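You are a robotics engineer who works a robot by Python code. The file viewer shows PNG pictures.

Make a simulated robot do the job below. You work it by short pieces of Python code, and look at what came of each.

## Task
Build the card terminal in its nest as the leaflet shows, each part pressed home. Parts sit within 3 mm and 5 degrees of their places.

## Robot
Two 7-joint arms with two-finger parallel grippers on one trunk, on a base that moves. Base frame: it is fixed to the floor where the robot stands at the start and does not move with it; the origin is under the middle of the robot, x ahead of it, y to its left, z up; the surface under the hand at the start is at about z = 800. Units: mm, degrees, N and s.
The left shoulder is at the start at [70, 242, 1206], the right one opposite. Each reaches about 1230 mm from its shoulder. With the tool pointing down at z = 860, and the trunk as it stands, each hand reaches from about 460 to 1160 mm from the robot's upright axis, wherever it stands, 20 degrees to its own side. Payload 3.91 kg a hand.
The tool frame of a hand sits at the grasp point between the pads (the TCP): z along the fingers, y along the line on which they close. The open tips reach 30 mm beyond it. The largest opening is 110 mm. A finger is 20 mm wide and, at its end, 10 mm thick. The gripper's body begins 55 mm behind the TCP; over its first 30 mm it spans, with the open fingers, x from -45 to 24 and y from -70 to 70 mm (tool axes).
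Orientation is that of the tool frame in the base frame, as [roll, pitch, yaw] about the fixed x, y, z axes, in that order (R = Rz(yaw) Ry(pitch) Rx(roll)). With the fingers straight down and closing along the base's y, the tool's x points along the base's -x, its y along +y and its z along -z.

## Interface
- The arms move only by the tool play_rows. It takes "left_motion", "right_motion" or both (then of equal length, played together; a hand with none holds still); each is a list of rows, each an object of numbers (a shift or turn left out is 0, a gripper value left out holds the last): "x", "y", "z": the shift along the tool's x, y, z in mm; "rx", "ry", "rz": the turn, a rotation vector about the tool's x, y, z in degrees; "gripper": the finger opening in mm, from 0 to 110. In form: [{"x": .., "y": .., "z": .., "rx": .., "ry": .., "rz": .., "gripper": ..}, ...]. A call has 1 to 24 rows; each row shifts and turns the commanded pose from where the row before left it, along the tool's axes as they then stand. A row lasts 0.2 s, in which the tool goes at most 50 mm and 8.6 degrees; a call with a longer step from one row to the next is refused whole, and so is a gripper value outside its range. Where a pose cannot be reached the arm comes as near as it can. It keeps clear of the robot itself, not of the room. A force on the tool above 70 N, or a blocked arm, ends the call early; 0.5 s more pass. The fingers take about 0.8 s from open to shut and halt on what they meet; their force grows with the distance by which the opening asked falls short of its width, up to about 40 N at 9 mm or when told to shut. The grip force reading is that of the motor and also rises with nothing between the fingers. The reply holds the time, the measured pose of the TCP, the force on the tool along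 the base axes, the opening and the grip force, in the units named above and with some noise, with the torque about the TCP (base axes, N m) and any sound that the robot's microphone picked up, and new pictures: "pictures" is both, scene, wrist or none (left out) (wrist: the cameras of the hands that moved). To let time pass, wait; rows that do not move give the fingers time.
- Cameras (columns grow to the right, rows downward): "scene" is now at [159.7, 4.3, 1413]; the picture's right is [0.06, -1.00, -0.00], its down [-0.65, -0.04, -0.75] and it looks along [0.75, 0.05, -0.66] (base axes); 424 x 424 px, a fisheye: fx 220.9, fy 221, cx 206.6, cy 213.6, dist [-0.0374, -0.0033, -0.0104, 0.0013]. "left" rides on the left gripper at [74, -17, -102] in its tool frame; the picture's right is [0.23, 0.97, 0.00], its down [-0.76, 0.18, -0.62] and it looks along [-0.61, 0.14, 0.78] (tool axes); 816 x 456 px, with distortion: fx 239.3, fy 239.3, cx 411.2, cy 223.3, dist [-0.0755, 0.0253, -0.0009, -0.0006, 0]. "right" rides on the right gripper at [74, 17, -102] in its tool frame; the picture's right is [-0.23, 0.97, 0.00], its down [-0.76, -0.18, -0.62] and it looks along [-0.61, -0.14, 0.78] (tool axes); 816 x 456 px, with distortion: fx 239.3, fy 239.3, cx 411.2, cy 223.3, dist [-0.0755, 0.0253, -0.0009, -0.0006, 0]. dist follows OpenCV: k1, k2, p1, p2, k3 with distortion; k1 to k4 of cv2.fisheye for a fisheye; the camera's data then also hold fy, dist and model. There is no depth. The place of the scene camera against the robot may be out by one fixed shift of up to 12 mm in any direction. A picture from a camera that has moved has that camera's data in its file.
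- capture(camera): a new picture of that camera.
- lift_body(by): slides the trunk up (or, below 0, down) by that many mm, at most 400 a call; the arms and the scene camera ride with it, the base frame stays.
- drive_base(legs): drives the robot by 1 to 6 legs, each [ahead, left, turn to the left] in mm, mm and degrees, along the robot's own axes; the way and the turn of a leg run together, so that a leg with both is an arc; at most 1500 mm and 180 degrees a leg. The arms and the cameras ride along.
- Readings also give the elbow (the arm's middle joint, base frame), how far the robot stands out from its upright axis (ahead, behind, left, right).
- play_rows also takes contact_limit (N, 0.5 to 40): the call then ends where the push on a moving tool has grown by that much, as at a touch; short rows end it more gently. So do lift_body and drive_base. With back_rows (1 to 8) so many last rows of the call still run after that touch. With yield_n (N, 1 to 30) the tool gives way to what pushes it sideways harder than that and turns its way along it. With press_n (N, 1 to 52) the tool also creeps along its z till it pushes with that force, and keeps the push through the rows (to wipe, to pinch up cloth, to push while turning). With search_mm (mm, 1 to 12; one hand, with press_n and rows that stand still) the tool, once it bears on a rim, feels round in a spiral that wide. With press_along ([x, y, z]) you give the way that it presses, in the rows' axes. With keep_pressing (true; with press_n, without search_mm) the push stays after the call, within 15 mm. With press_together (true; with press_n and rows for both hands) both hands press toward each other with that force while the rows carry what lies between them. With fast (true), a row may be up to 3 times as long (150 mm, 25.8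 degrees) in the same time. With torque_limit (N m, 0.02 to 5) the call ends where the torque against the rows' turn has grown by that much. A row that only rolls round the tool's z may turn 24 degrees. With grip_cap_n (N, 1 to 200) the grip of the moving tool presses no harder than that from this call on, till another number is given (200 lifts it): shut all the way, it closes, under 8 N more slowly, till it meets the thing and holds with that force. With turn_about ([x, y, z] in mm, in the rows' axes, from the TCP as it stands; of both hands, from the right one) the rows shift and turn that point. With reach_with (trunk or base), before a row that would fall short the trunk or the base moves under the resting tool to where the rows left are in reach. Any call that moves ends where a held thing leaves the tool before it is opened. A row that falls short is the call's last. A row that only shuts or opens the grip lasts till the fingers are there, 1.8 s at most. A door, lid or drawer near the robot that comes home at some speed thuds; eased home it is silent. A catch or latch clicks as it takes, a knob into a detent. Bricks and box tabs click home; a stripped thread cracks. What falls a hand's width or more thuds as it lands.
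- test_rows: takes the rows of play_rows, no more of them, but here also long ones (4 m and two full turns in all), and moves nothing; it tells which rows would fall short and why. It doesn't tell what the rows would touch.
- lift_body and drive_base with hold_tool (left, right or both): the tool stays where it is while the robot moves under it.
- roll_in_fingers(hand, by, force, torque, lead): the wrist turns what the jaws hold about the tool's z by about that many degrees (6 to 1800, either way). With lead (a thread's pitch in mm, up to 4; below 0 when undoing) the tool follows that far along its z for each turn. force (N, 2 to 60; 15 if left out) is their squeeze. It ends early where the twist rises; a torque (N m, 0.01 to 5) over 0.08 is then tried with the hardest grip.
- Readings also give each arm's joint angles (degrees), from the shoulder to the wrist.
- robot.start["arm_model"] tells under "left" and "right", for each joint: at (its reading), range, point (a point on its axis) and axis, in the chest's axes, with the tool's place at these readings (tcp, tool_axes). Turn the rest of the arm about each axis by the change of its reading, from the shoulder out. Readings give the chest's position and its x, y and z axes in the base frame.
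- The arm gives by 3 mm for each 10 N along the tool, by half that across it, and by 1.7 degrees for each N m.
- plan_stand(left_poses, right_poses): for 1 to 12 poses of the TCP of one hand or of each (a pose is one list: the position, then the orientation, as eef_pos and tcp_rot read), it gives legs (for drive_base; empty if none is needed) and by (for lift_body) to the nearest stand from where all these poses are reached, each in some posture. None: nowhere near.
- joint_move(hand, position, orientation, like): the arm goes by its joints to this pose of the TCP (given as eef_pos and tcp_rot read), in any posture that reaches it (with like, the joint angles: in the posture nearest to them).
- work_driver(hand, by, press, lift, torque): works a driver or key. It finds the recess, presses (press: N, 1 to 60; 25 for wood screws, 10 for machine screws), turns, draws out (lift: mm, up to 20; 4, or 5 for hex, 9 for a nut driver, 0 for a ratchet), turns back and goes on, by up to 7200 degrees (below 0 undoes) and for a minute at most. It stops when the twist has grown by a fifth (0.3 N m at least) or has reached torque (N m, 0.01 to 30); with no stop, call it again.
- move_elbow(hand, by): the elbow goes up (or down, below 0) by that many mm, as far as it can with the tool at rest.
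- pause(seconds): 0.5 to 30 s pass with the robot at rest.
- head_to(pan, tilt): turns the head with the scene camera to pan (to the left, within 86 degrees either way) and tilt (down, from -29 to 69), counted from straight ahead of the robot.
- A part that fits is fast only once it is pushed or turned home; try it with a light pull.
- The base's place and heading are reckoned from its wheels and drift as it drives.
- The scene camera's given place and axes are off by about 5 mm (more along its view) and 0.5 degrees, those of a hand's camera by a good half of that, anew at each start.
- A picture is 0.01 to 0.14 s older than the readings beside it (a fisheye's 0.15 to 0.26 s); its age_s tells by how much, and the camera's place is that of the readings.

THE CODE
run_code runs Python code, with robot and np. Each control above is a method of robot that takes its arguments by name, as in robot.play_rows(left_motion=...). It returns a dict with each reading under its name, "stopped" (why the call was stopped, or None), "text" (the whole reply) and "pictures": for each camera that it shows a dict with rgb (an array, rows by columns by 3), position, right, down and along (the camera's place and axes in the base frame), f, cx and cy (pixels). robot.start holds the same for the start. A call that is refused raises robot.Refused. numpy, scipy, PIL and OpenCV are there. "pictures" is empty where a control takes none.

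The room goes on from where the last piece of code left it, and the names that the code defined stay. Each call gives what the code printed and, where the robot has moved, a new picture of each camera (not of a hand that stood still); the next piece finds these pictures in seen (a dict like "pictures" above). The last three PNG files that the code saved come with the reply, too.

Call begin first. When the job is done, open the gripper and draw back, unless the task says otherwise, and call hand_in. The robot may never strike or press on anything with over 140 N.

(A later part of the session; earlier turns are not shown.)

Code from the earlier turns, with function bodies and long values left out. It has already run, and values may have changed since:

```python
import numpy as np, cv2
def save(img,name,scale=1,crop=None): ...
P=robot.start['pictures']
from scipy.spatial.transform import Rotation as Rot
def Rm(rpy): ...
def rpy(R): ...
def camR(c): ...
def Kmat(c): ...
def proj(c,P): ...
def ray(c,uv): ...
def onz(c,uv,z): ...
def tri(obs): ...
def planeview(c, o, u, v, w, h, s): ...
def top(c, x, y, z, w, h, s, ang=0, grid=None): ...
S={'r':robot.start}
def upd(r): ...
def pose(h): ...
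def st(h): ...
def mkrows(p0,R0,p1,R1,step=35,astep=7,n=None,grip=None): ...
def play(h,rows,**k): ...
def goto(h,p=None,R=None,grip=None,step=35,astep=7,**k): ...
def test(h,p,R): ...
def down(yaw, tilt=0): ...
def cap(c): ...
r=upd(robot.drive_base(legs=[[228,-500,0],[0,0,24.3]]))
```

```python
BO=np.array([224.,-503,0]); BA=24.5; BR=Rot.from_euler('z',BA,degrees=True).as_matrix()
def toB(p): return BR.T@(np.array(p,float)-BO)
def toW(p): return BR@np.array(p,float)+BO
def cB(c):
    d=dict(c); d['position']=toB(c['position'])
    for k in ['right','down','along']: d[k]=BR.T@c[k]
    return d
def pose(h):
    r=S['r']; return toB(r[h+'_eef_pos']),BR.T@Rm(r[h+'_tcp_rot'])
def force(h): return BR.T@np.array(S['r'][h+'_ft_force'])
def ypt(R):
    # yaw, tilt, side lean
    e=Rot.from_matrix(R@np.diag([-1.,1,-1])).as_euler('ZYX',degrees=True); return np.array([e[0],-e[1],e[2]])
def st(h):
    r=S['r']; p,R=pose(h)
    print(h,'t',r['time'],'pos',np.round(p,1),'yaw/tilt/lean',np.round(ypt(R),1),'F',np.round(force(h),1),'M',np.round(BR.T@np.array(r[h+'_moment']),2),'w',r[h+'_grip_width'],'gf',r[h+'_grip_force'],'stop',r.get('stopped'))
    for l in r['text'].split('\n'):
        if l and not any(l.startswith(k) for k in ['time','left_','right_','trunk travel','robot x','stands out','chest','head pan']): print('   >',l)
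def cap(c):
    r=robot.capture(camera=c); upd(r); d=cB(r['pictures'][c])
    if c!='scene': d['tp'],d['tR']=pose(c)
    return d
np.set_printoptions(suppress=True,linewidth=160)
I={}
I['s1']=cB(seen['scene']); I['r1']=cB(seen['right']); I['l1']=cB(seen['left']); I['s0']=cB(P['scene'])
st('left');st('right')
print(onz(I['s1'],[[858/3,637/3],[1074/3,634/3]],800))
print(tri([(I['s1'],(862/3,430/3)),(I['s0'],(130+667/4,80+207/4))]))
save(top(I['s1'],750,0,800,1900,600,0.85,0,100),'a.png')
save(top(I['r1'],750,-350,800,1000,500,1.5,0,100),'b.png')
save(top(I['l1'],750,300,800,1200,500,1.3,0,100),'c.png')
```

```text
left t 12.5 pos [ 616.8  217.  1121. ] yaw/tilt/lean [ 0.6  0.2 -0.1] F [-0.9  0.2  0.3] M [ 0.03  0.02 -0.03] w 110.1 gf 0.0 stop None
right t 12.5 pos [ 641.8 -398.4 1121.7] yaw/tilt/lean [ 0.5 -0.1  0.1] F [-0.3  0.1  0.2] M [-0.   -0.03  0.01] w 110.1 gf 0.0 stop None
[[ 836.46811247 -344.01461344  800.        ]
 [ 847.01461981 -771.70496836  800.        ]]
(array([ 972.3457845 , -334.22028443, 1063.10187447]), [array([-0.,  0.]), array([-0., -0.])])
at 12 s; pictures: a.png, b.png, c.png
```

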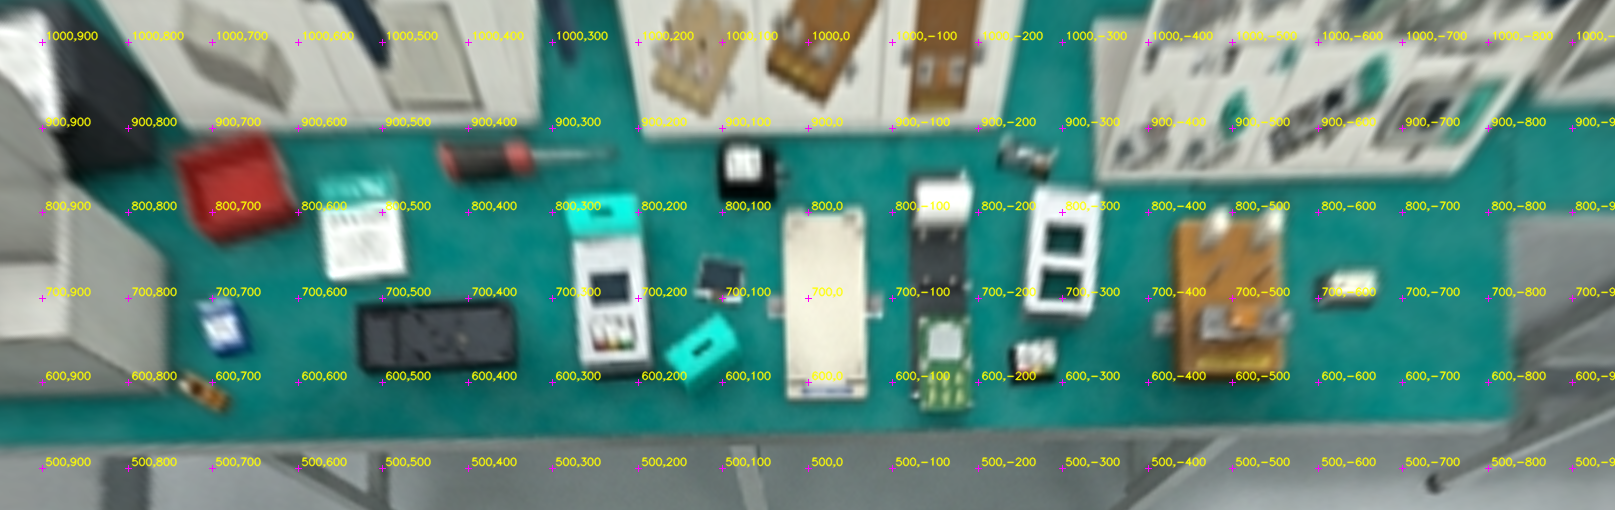

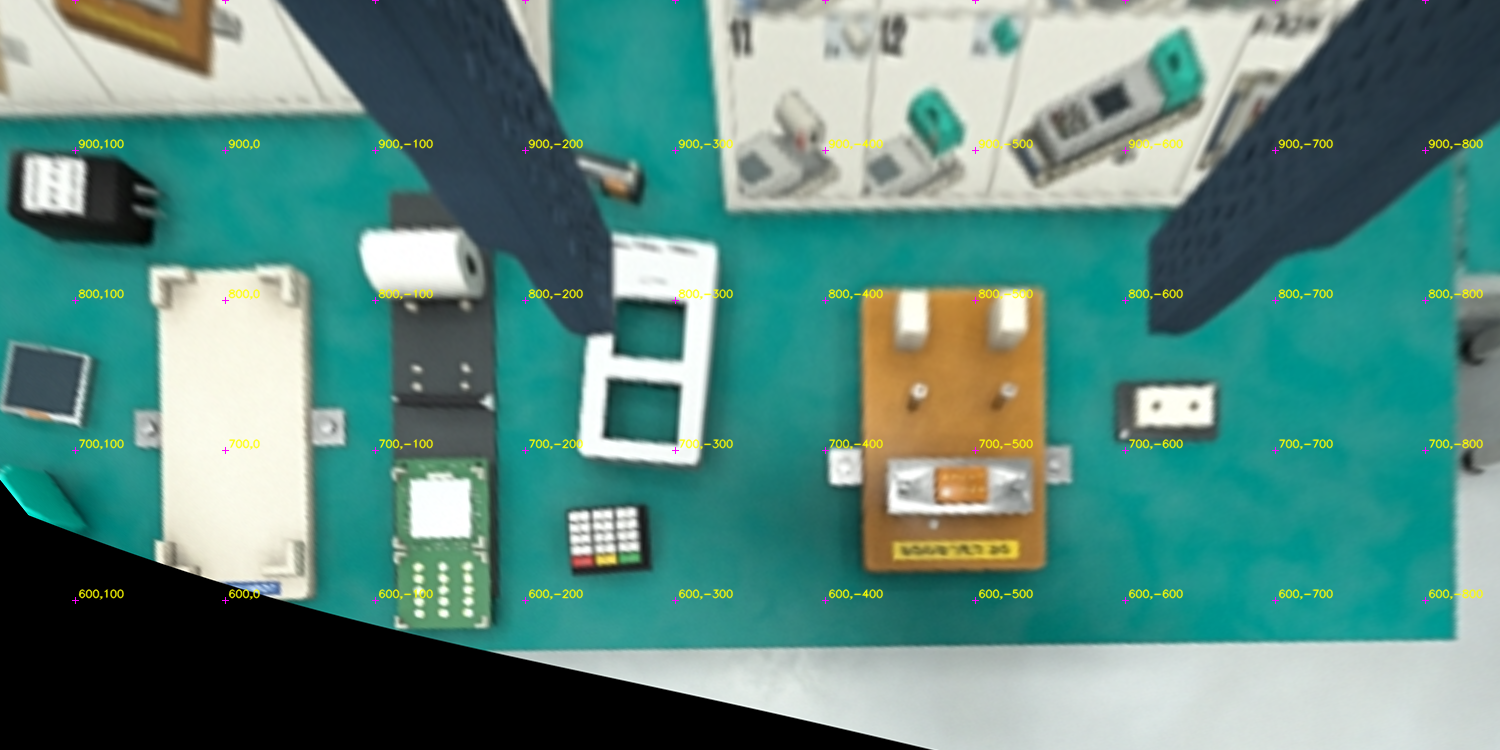

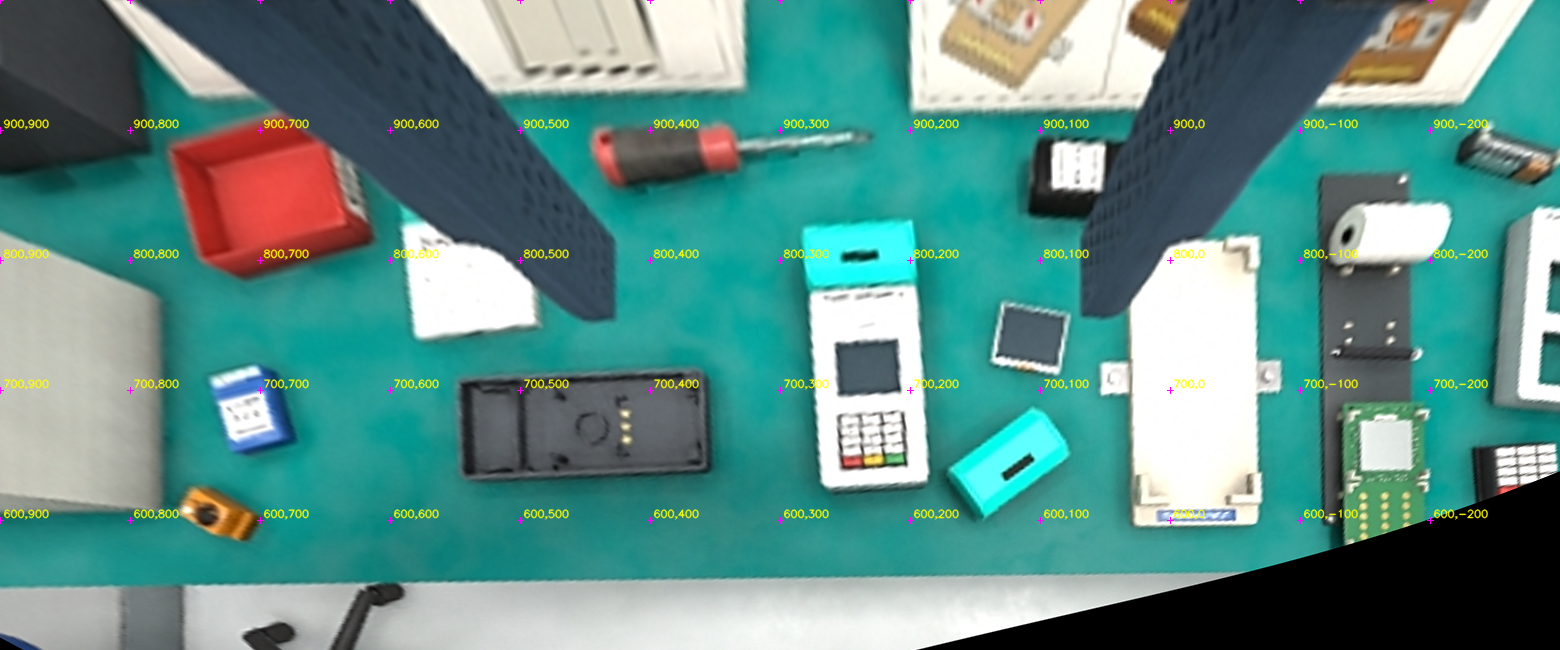

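```python
CAM={'right':np.array([74,17,-102.]),'left':np.array([74,-17,-102.])}
R=down(0,45)
print(test('right',[812,-567,1030],R))
goto('right',[760,-567,1070],R); st('right')
goto('right',[812,-567,1030],R); st('right')
c=cap('right'); I['leaf0']=c
LU=np.array([0,-1.,0]); LV=-np.array([0.43,0,0.903]); LO=np.array([922,-550,932.])
save(planeview(c,LO,LU,LV,480,340,3.2),'a.png')
```

```text
every row is in reach
right t 14.3 pos [ 759.2 -565.8 1070.7] yaw/tilt/lean [ 0.2 45.  -0. ] F [ 0.2 -0.1 -0.2] M [-0.02  0.01 -0.02] w 110.1 gf 0.0 stop None
   > right joints allow a turn about the tool's z of: [360.0, -30.0]
right t 15.8 pos [ 813.8 -566.6 1029.2] yaw/tilt/lean [-0.5 44.9  0. ] F [ 0.6 -0.7 -0.6] M [ 0.03 -0.    0.01] w 110.1 gf 0.1 stop None
   > right joints allow a turn about the tool's z of: [360.0, -30.0]
at 16 s; pictures: scene, right, a.png
```

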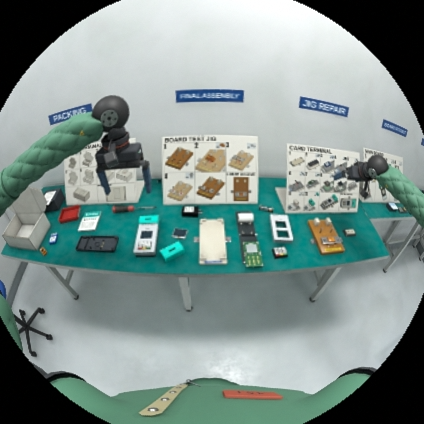

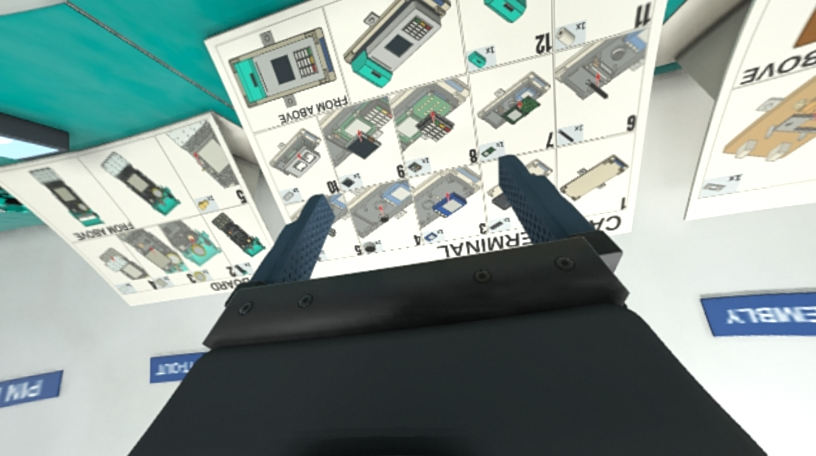

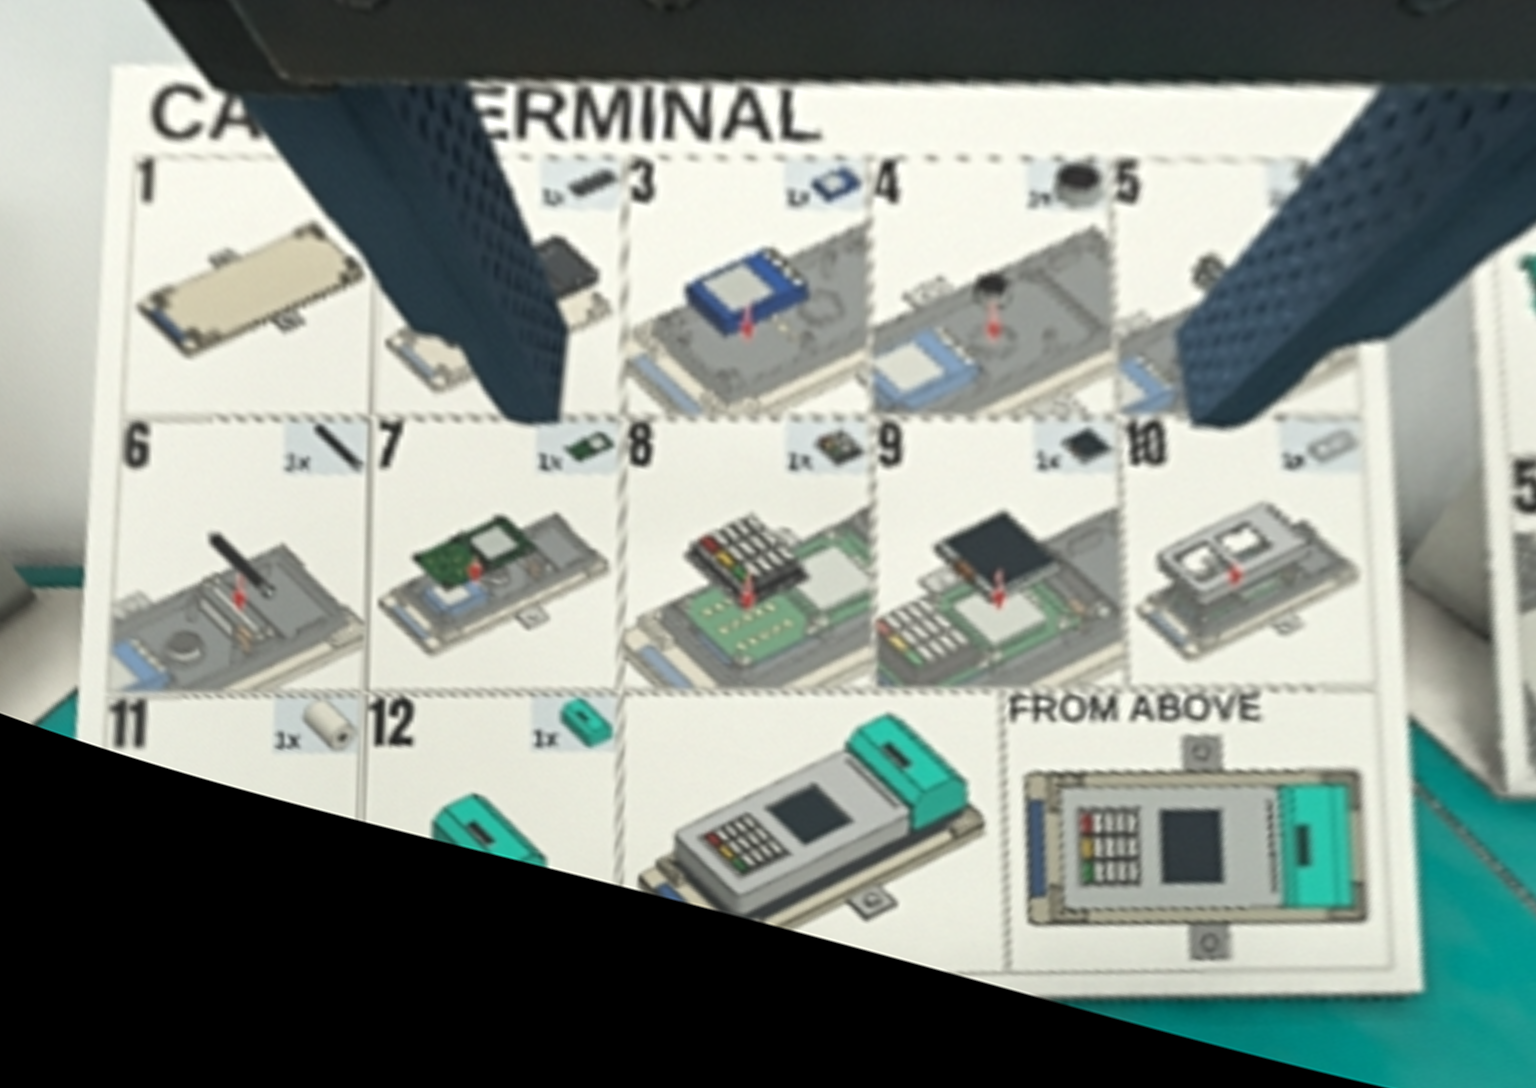

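```python
goto('right',[812,-480,985],down(0,55)); st('right')
c=cap('right'); I['leaf1']=c
save(planeview(c,LO,LU,LV,480,340,3.2),'a.png')
sift=cv2.SIFT_create()
def matches(a,b,ratio=0.7):
    ga=cv2.cvtColor(a,cv2.COLOR_RGB2GRAY);gb=cv2.cvtColor(b,cv2.COLOR_RGB2GRAY)
    ka,da=sift.detectAndCompute(ga,None);kb,db=sift.detectAndCompute(gb,None)
    m=cv2.BFMatcher().knnMatch(da,db,k=2)
    return [(ka[x.queryIdx].pt,kb[x.trainIdx].pt) for x,y in m if x.distance<ratio*y.distance]
A=planeview(I['leaf0'],LO,LU,LV,480,340,2);B=planeview(I['leaf1'],LO,LU,LV,480,340,2)
pts=[]
for a,b in matches(A,B):
    if np.hypot(a[0]-b[0],a[1]-b[1])>30: continue
    pa=LO+(a[0]/2-240)*LU+(a[1]/2-170)*LV; pb=LO+(b[0]/2-240)*LU+(b[1]/2-170)*LV
    p,e=tri([(I['leaf0'],proj(I['leaf0'],pa)),(I['leaf1'],proj(I['leaf1'],pb))])
    if np.abs(e).max()<1.5: pts.append(p)
pts=np.array(pts);print(len(pts))
for it in range(3):
    M=np.c_[np.ones(len(pts)),pts[:,1]+550,pts[:,2]-932]; co=np.linalg.lstsq(M,pts[:,0],rcond=None)[0]
    e=M@co-pts[:,0]; print(co,e.std()); pts=pts[np.abs(e)<2*e.std()]
```

```text
right t 17.6 pos [ 810.6 -480.2  985. ] yaw/tilt/lean [ 0.7 55.1 -0.2] F [-0.1 -0.3  0.6] M [-0.01 -0.04  0.  ] w 110.1 gf 0.0 stop None
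   > right joints allow a turn about the tool's z of: [360.0, -50.0]
487
[930.25343827  -0.00592784   0.55835853] 1.4592554762810994
[930.21714584  -0.00516975   0.55833603] 0.7589498150270961
[930.25160763  -0.00535091   0.55875296] 0.5533076607616896
at 18 s; pictures: scene, right, a.png
```

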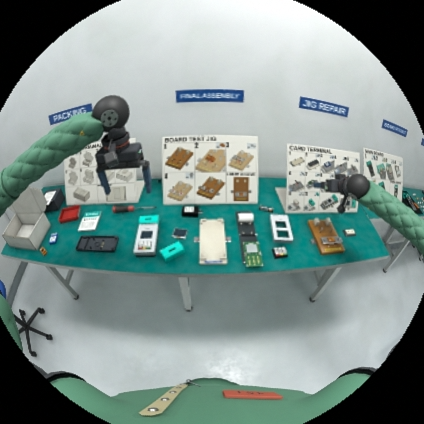

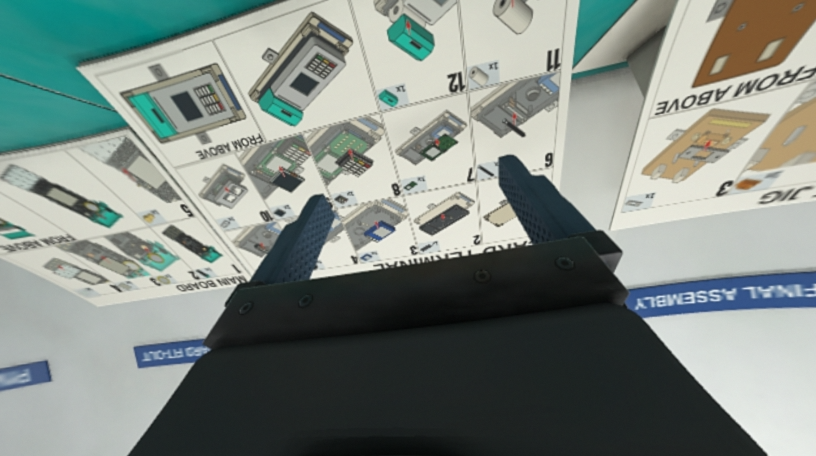

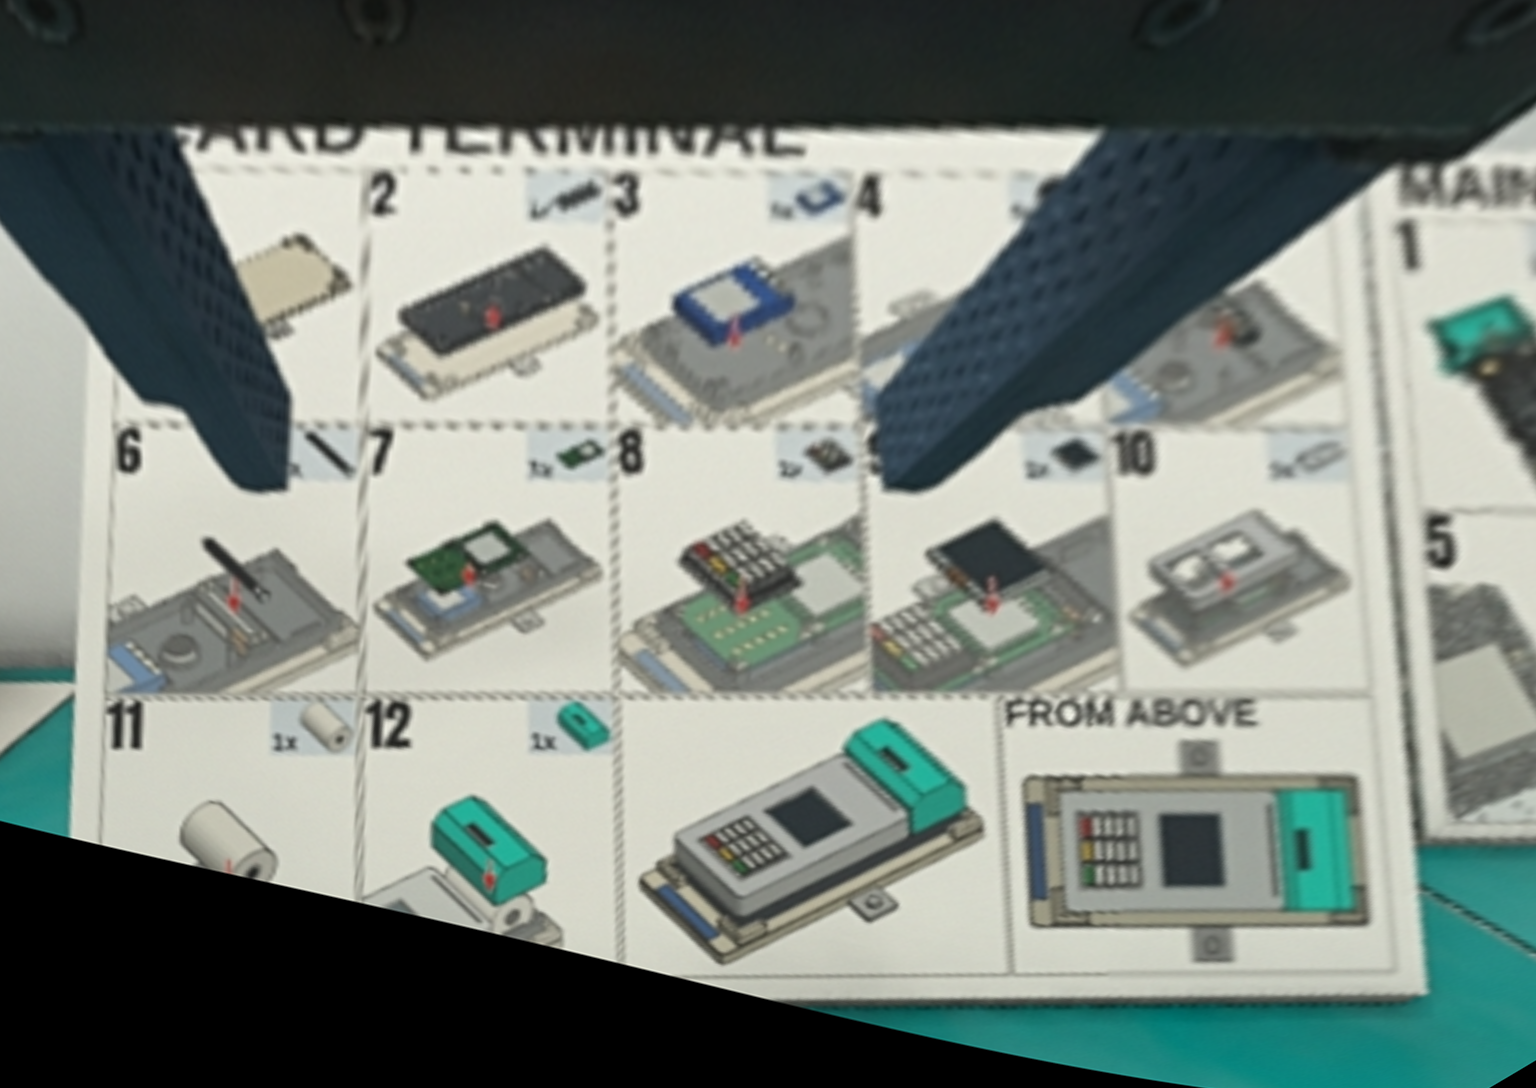

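```python
LO=np.array([930.25,-550,932.]); LV=-np.array([0.488,0,0.873]); LU=np.array([0.005,-1,0]); LN=np.array([-0.873,0,0.488])
def leafpt(u,v): return LO+u*LU+v*LV
def lookleaf(u,v,tilt=61,d=157):
    R=down(0,tilt); cam=leafpt(u,v+20)+LN*d
    p=cam-R@CAM['right']
    tip=p+R@np.array([0,0,30.]); assert (tip-LO)@LN>20,(tip-LO)@LN
    goto('right',p,R); return cap('right')
L={}
us=[-163,-85,-8,70,148]
for i,u in enumerate(us):
    c=lookleaf(u,-76); L[i+1]=(c,u,-76)
for i,u in list(enumerate(us))[::-1]:
    c=lookleaf(u,8); L[i+6]=(c,u,8)
st('right')
def panel(k,s=8): 
    c,u,v=L[k]; return planeview(c,leafpt(u,v),LU,LV,88,90,s)
save(np.vstack([np.hstack([panel(2),panel(3)]),np.hstack([panel(4),panel(5)])]),'a.png')
save(np.vstack([np.hstack([panel(6),panel(7)]),np.hstack([panel(8),panel(9)])]),'b.png')
save(np.hstack([panel(1),panel(10)]),'c.png')
```

```text
right t 29.9 pos [ 902.2 -402.3 1000.8] yaw/tilt/lean [ 0.1 60.8  0. ] F [-0.6 -0.6  0.3] M [-0.02 -0.01 -0.01] w 110.1 gf 0.1 stop None
   > right joints allow a turn about the tool's z of: [350.0, -100.0]
at 30 s; pictures: scene, right, a.png, b.png, c.png
```

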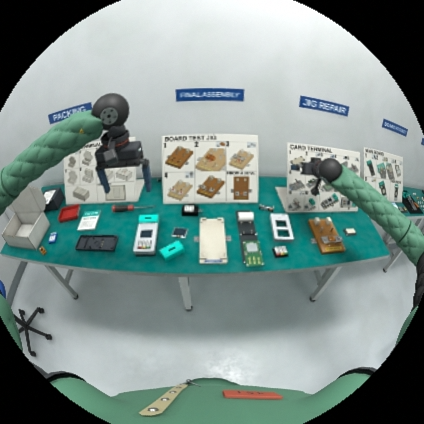

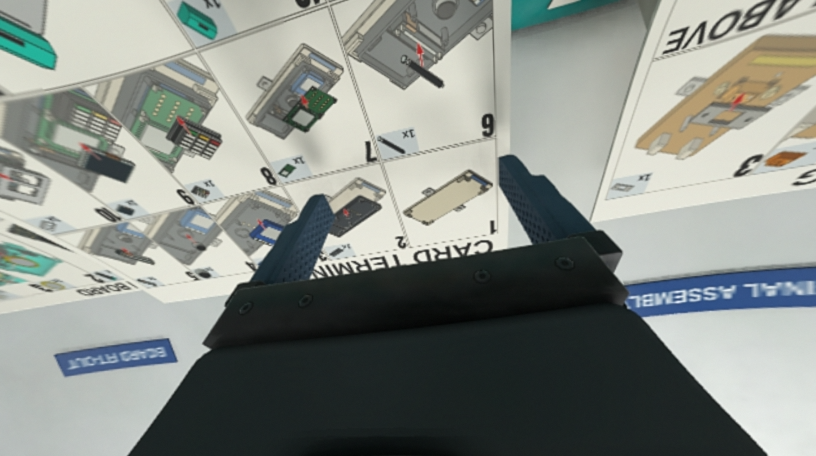

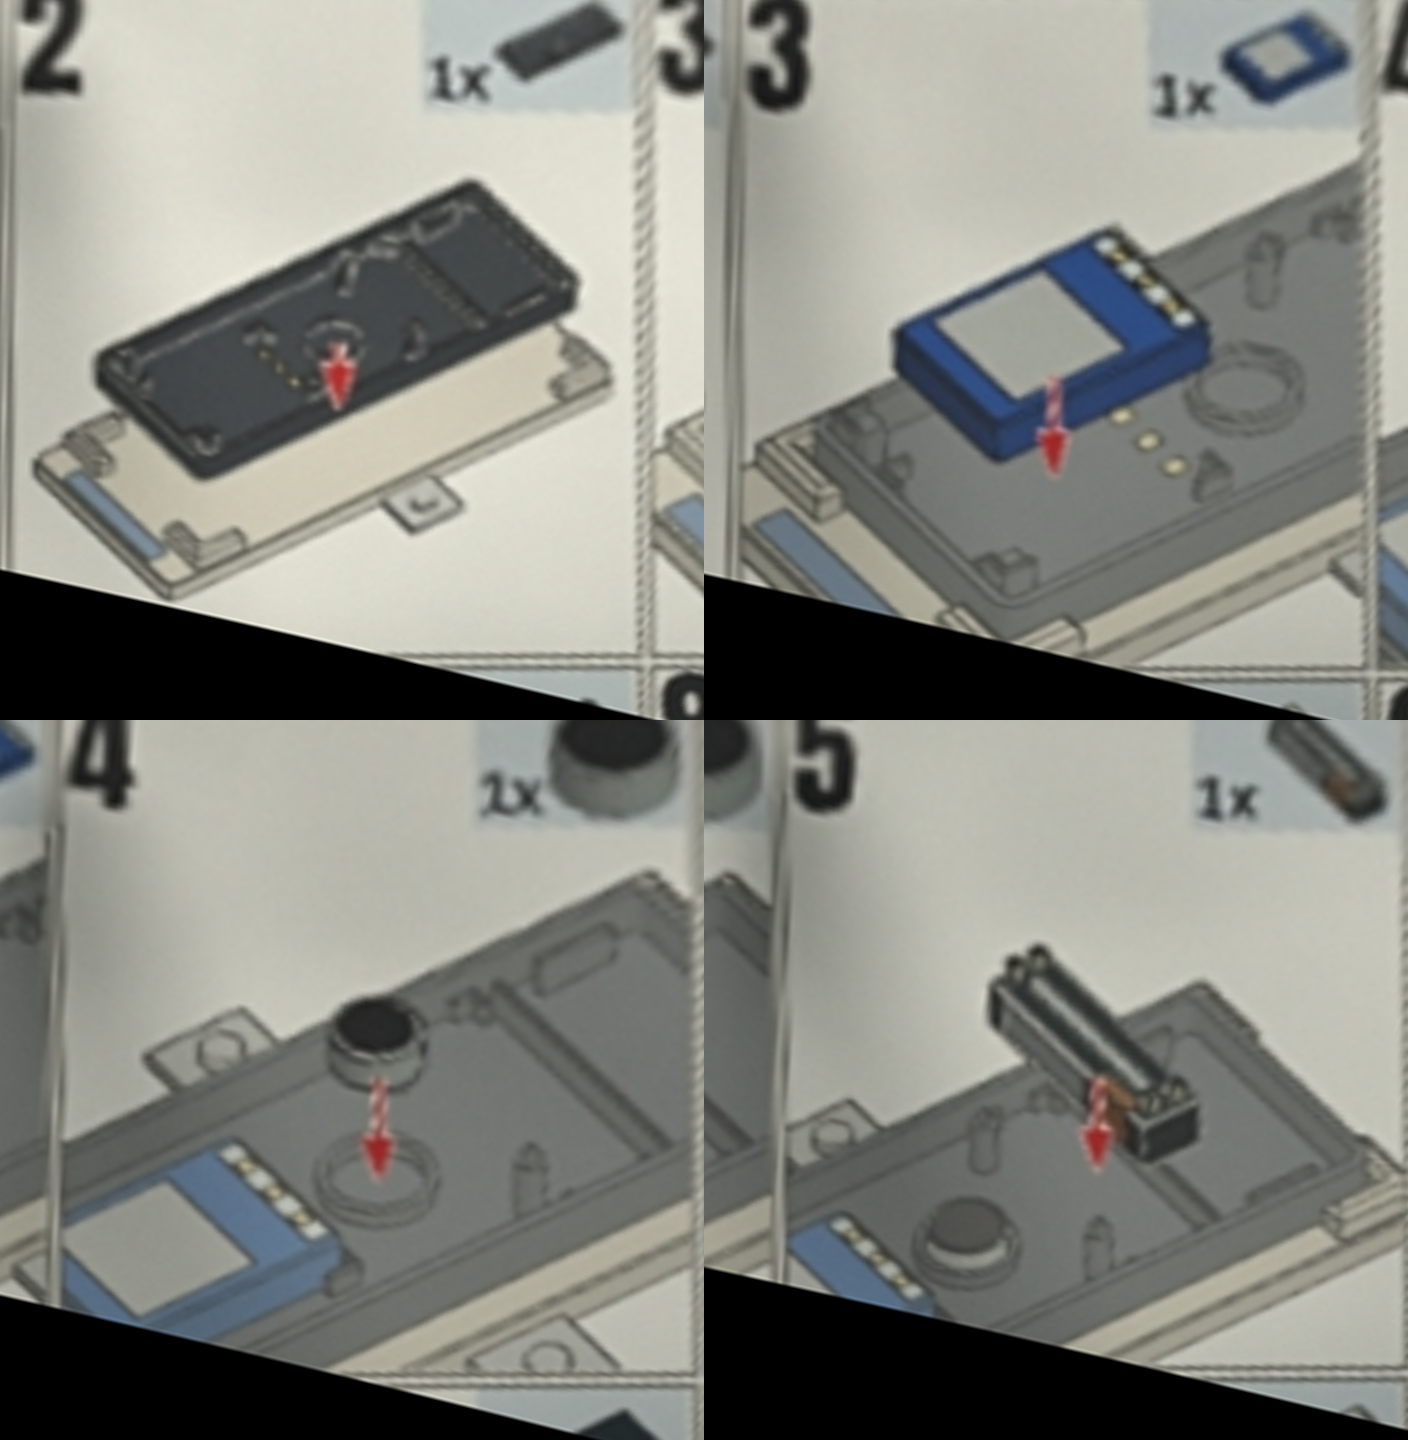

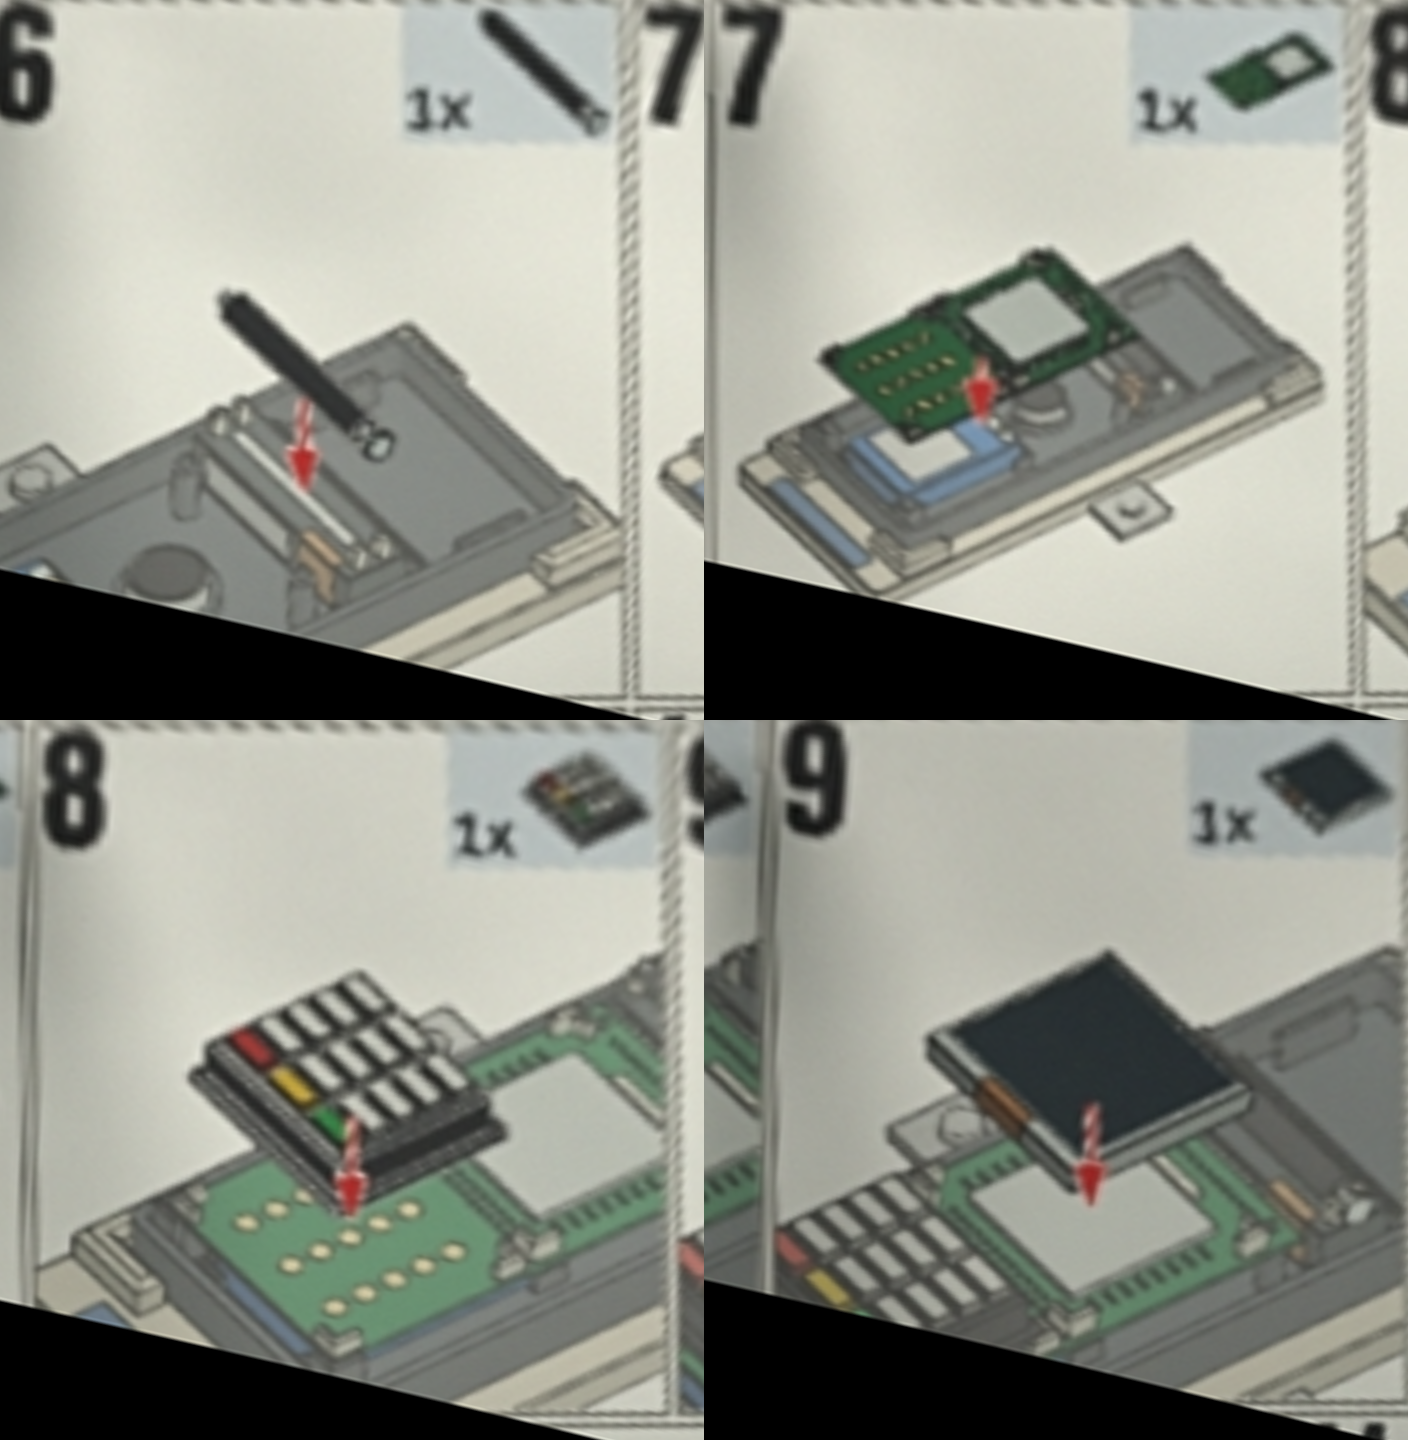

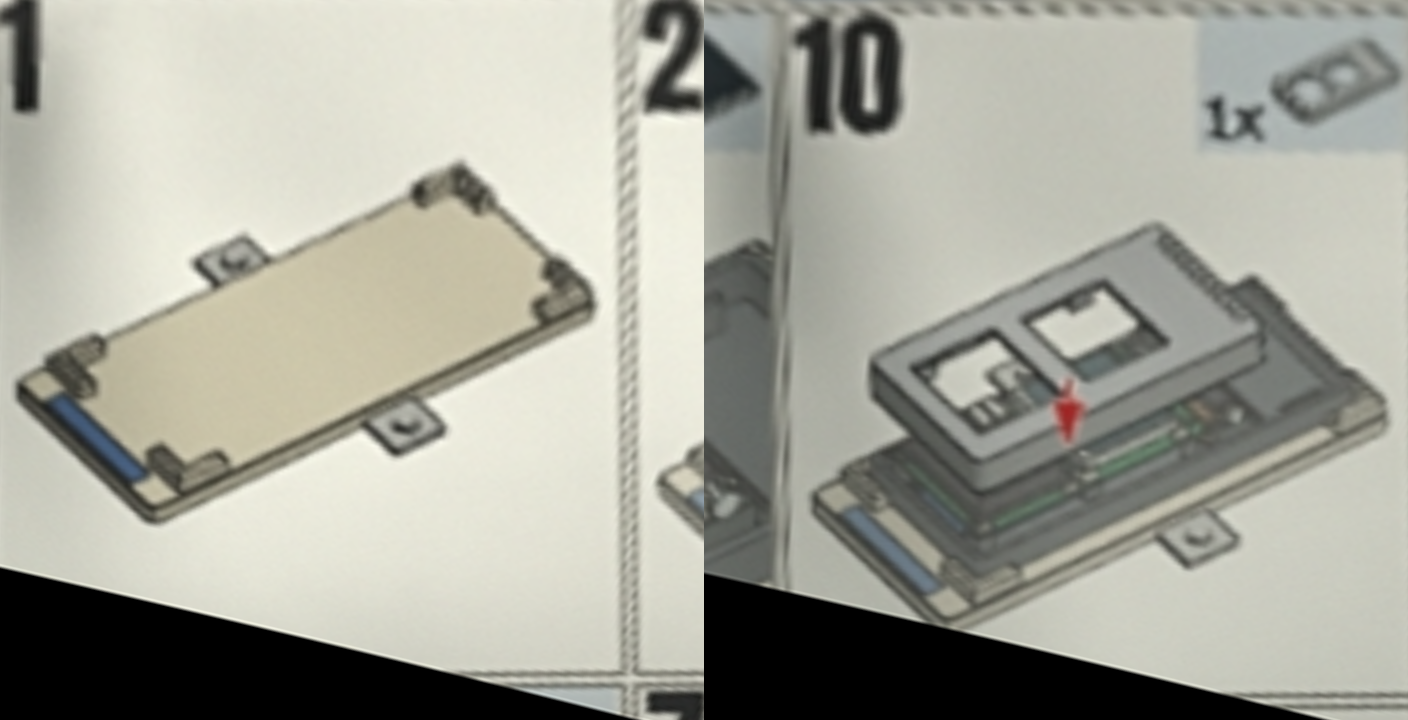

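```python
for k,u in [(11,-150),(12,-85),(13,15),(14,135)]:
    c=lookleaf(u,80,tilt=58,d=165); L[k]=(c,u,80)
st('right')
def pn(k,u,v,w,h,s=8): return planeview(L[k][0],leafpt(u,v),LU,LV,w,h,s)
save(np.hstack([pn(11,-165,90,88,90),pn(12,-85,90,88,90)]),'a.png')
save(np.hstack([pn(13,15,90,120,90,6.5),pn(14,135,90,120,90,6.5)]),'b.png')
goto('right',[760,-600,1020],down(0,40)); st('right')
```

```text
right t 34.1 pos [ 864.3 -701.7  932.1] yaw/tilt/lean [ 0.  58.  -0.1] F [-0.5  0.2  0.6] M [ 0.   -0.02  0.03] w 110.1 gf 0.1 stop None
   > right joints allow a turn about the tool's z of: [360.0, -20.0]
right t 35.7 pos [ 761.  -599.1 1020.2] yaw/tilt/lean [ 0.1 40.1 -0.3] F [ 0.3  0.2 -0.1] M [0.   0.   0.01] w 110.1 gf 0.1 stop None
   > right joints allow a turn about the tool's z of: [320.0, -20.0]
at 36 s; pictures: scene, right, a.png, b.png
```

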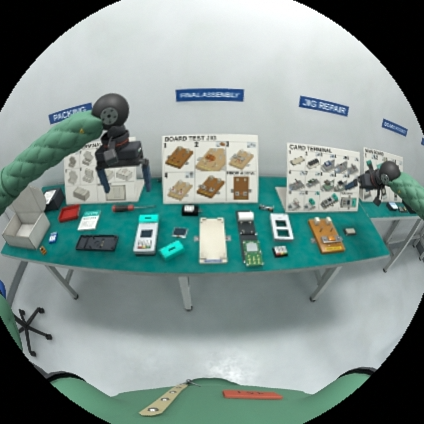

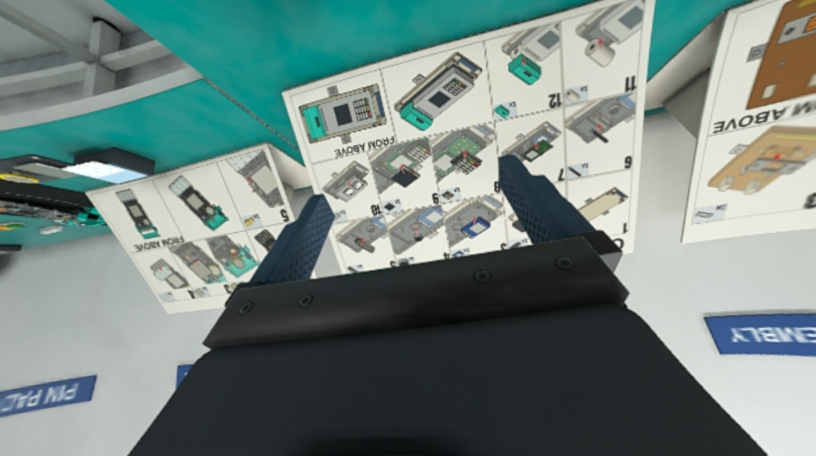

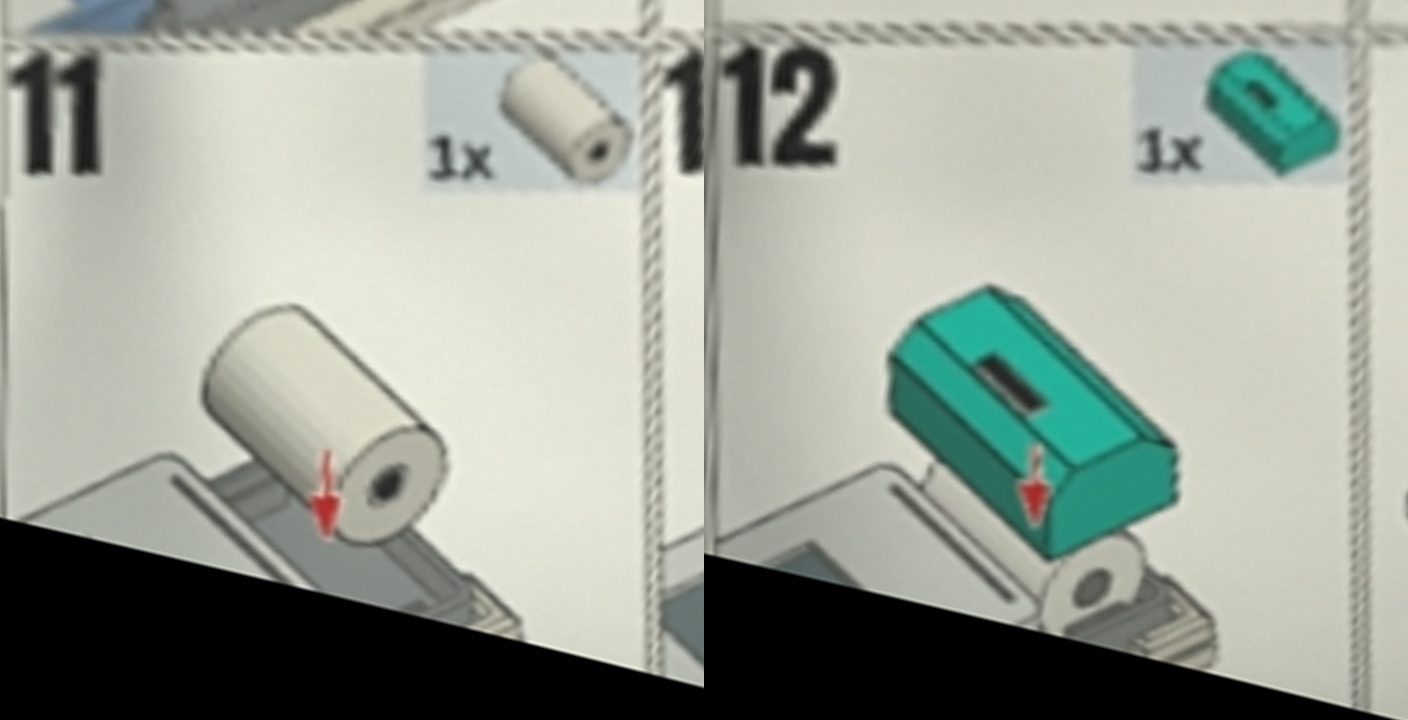

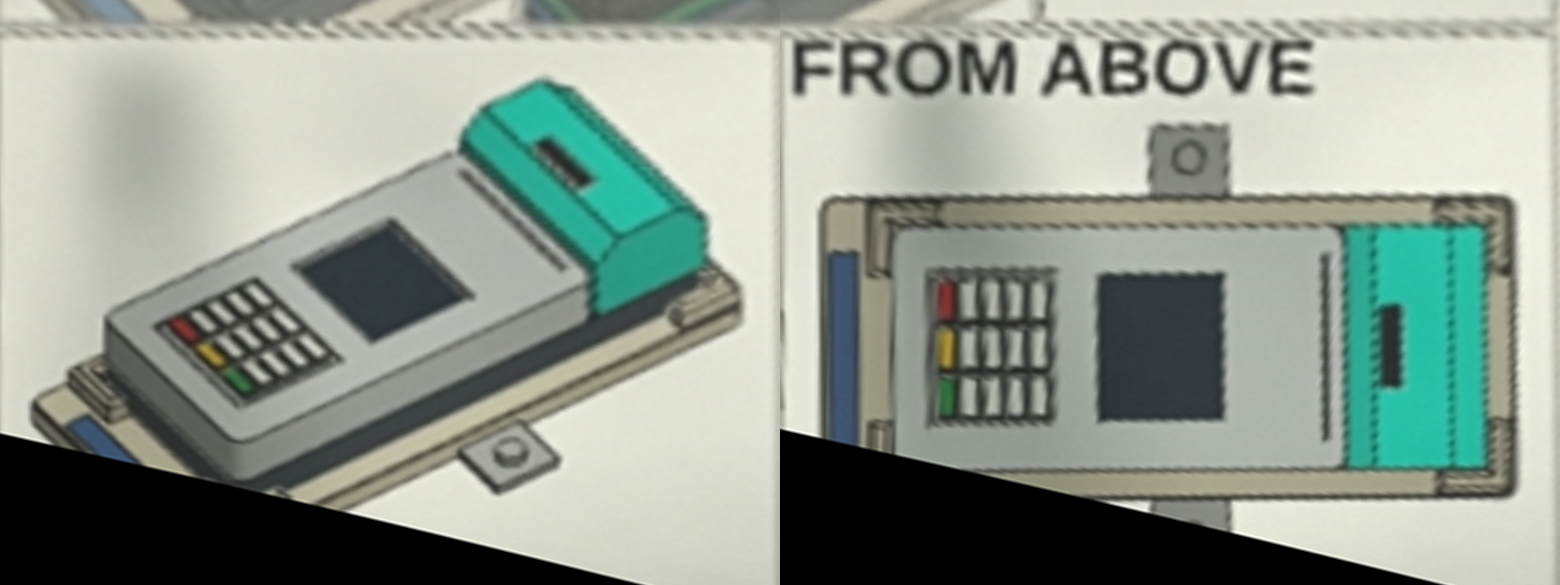

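```python
V={'right':[],'left':[]}
def view(h,x,y,z,yaw=0,tilt=0,grip=None):
    goto(h,[x,y,z],down(yaw,tilt),grip=grip)
    robot.pause(seconds=0.5)
    c=cap(h); V[h].append(c); return c
goto('right',[680,-400,1000],down(0))
for a in [(680,-260,910,0),(790,-260,910,0),(880,-270,920,0),(850,-150,920,0),(760,-150,910,0),(660,-150,910,0)]:
    c=view('right',*a)
st('right')
vs=V['right']
save(np.hstack([top(vs[0],645,-255,810,100,100,7),top(vs[2],875,-260,810,100,100,7)]),'a.png')
save(np.hstack([top(vs[3],810,-145,820,100,140,7),top(vs[4],730,-145,820,100,140,7)]),'b.png')
save(np.hstack([top(vs[5],640,-145,820,100,160,7),top(vs[1],765,-280,820,110,160,7)]),'c.png')
```

```text
right t 48.6 pos [ 661.6 -149.3  909.7] yaw/tilt/lean [ 0.1 -0.1 -0.1] F [-0.2  0.2 -0.7] M [ 0.05 -0.02 -0.02] w 110.1 gf 0.1 stop None
   > right joints allow a turn about the tool's z of: [290.0, -60.0]
at 49 s; pictures: scene, right, a.png, b.png, c.png
```

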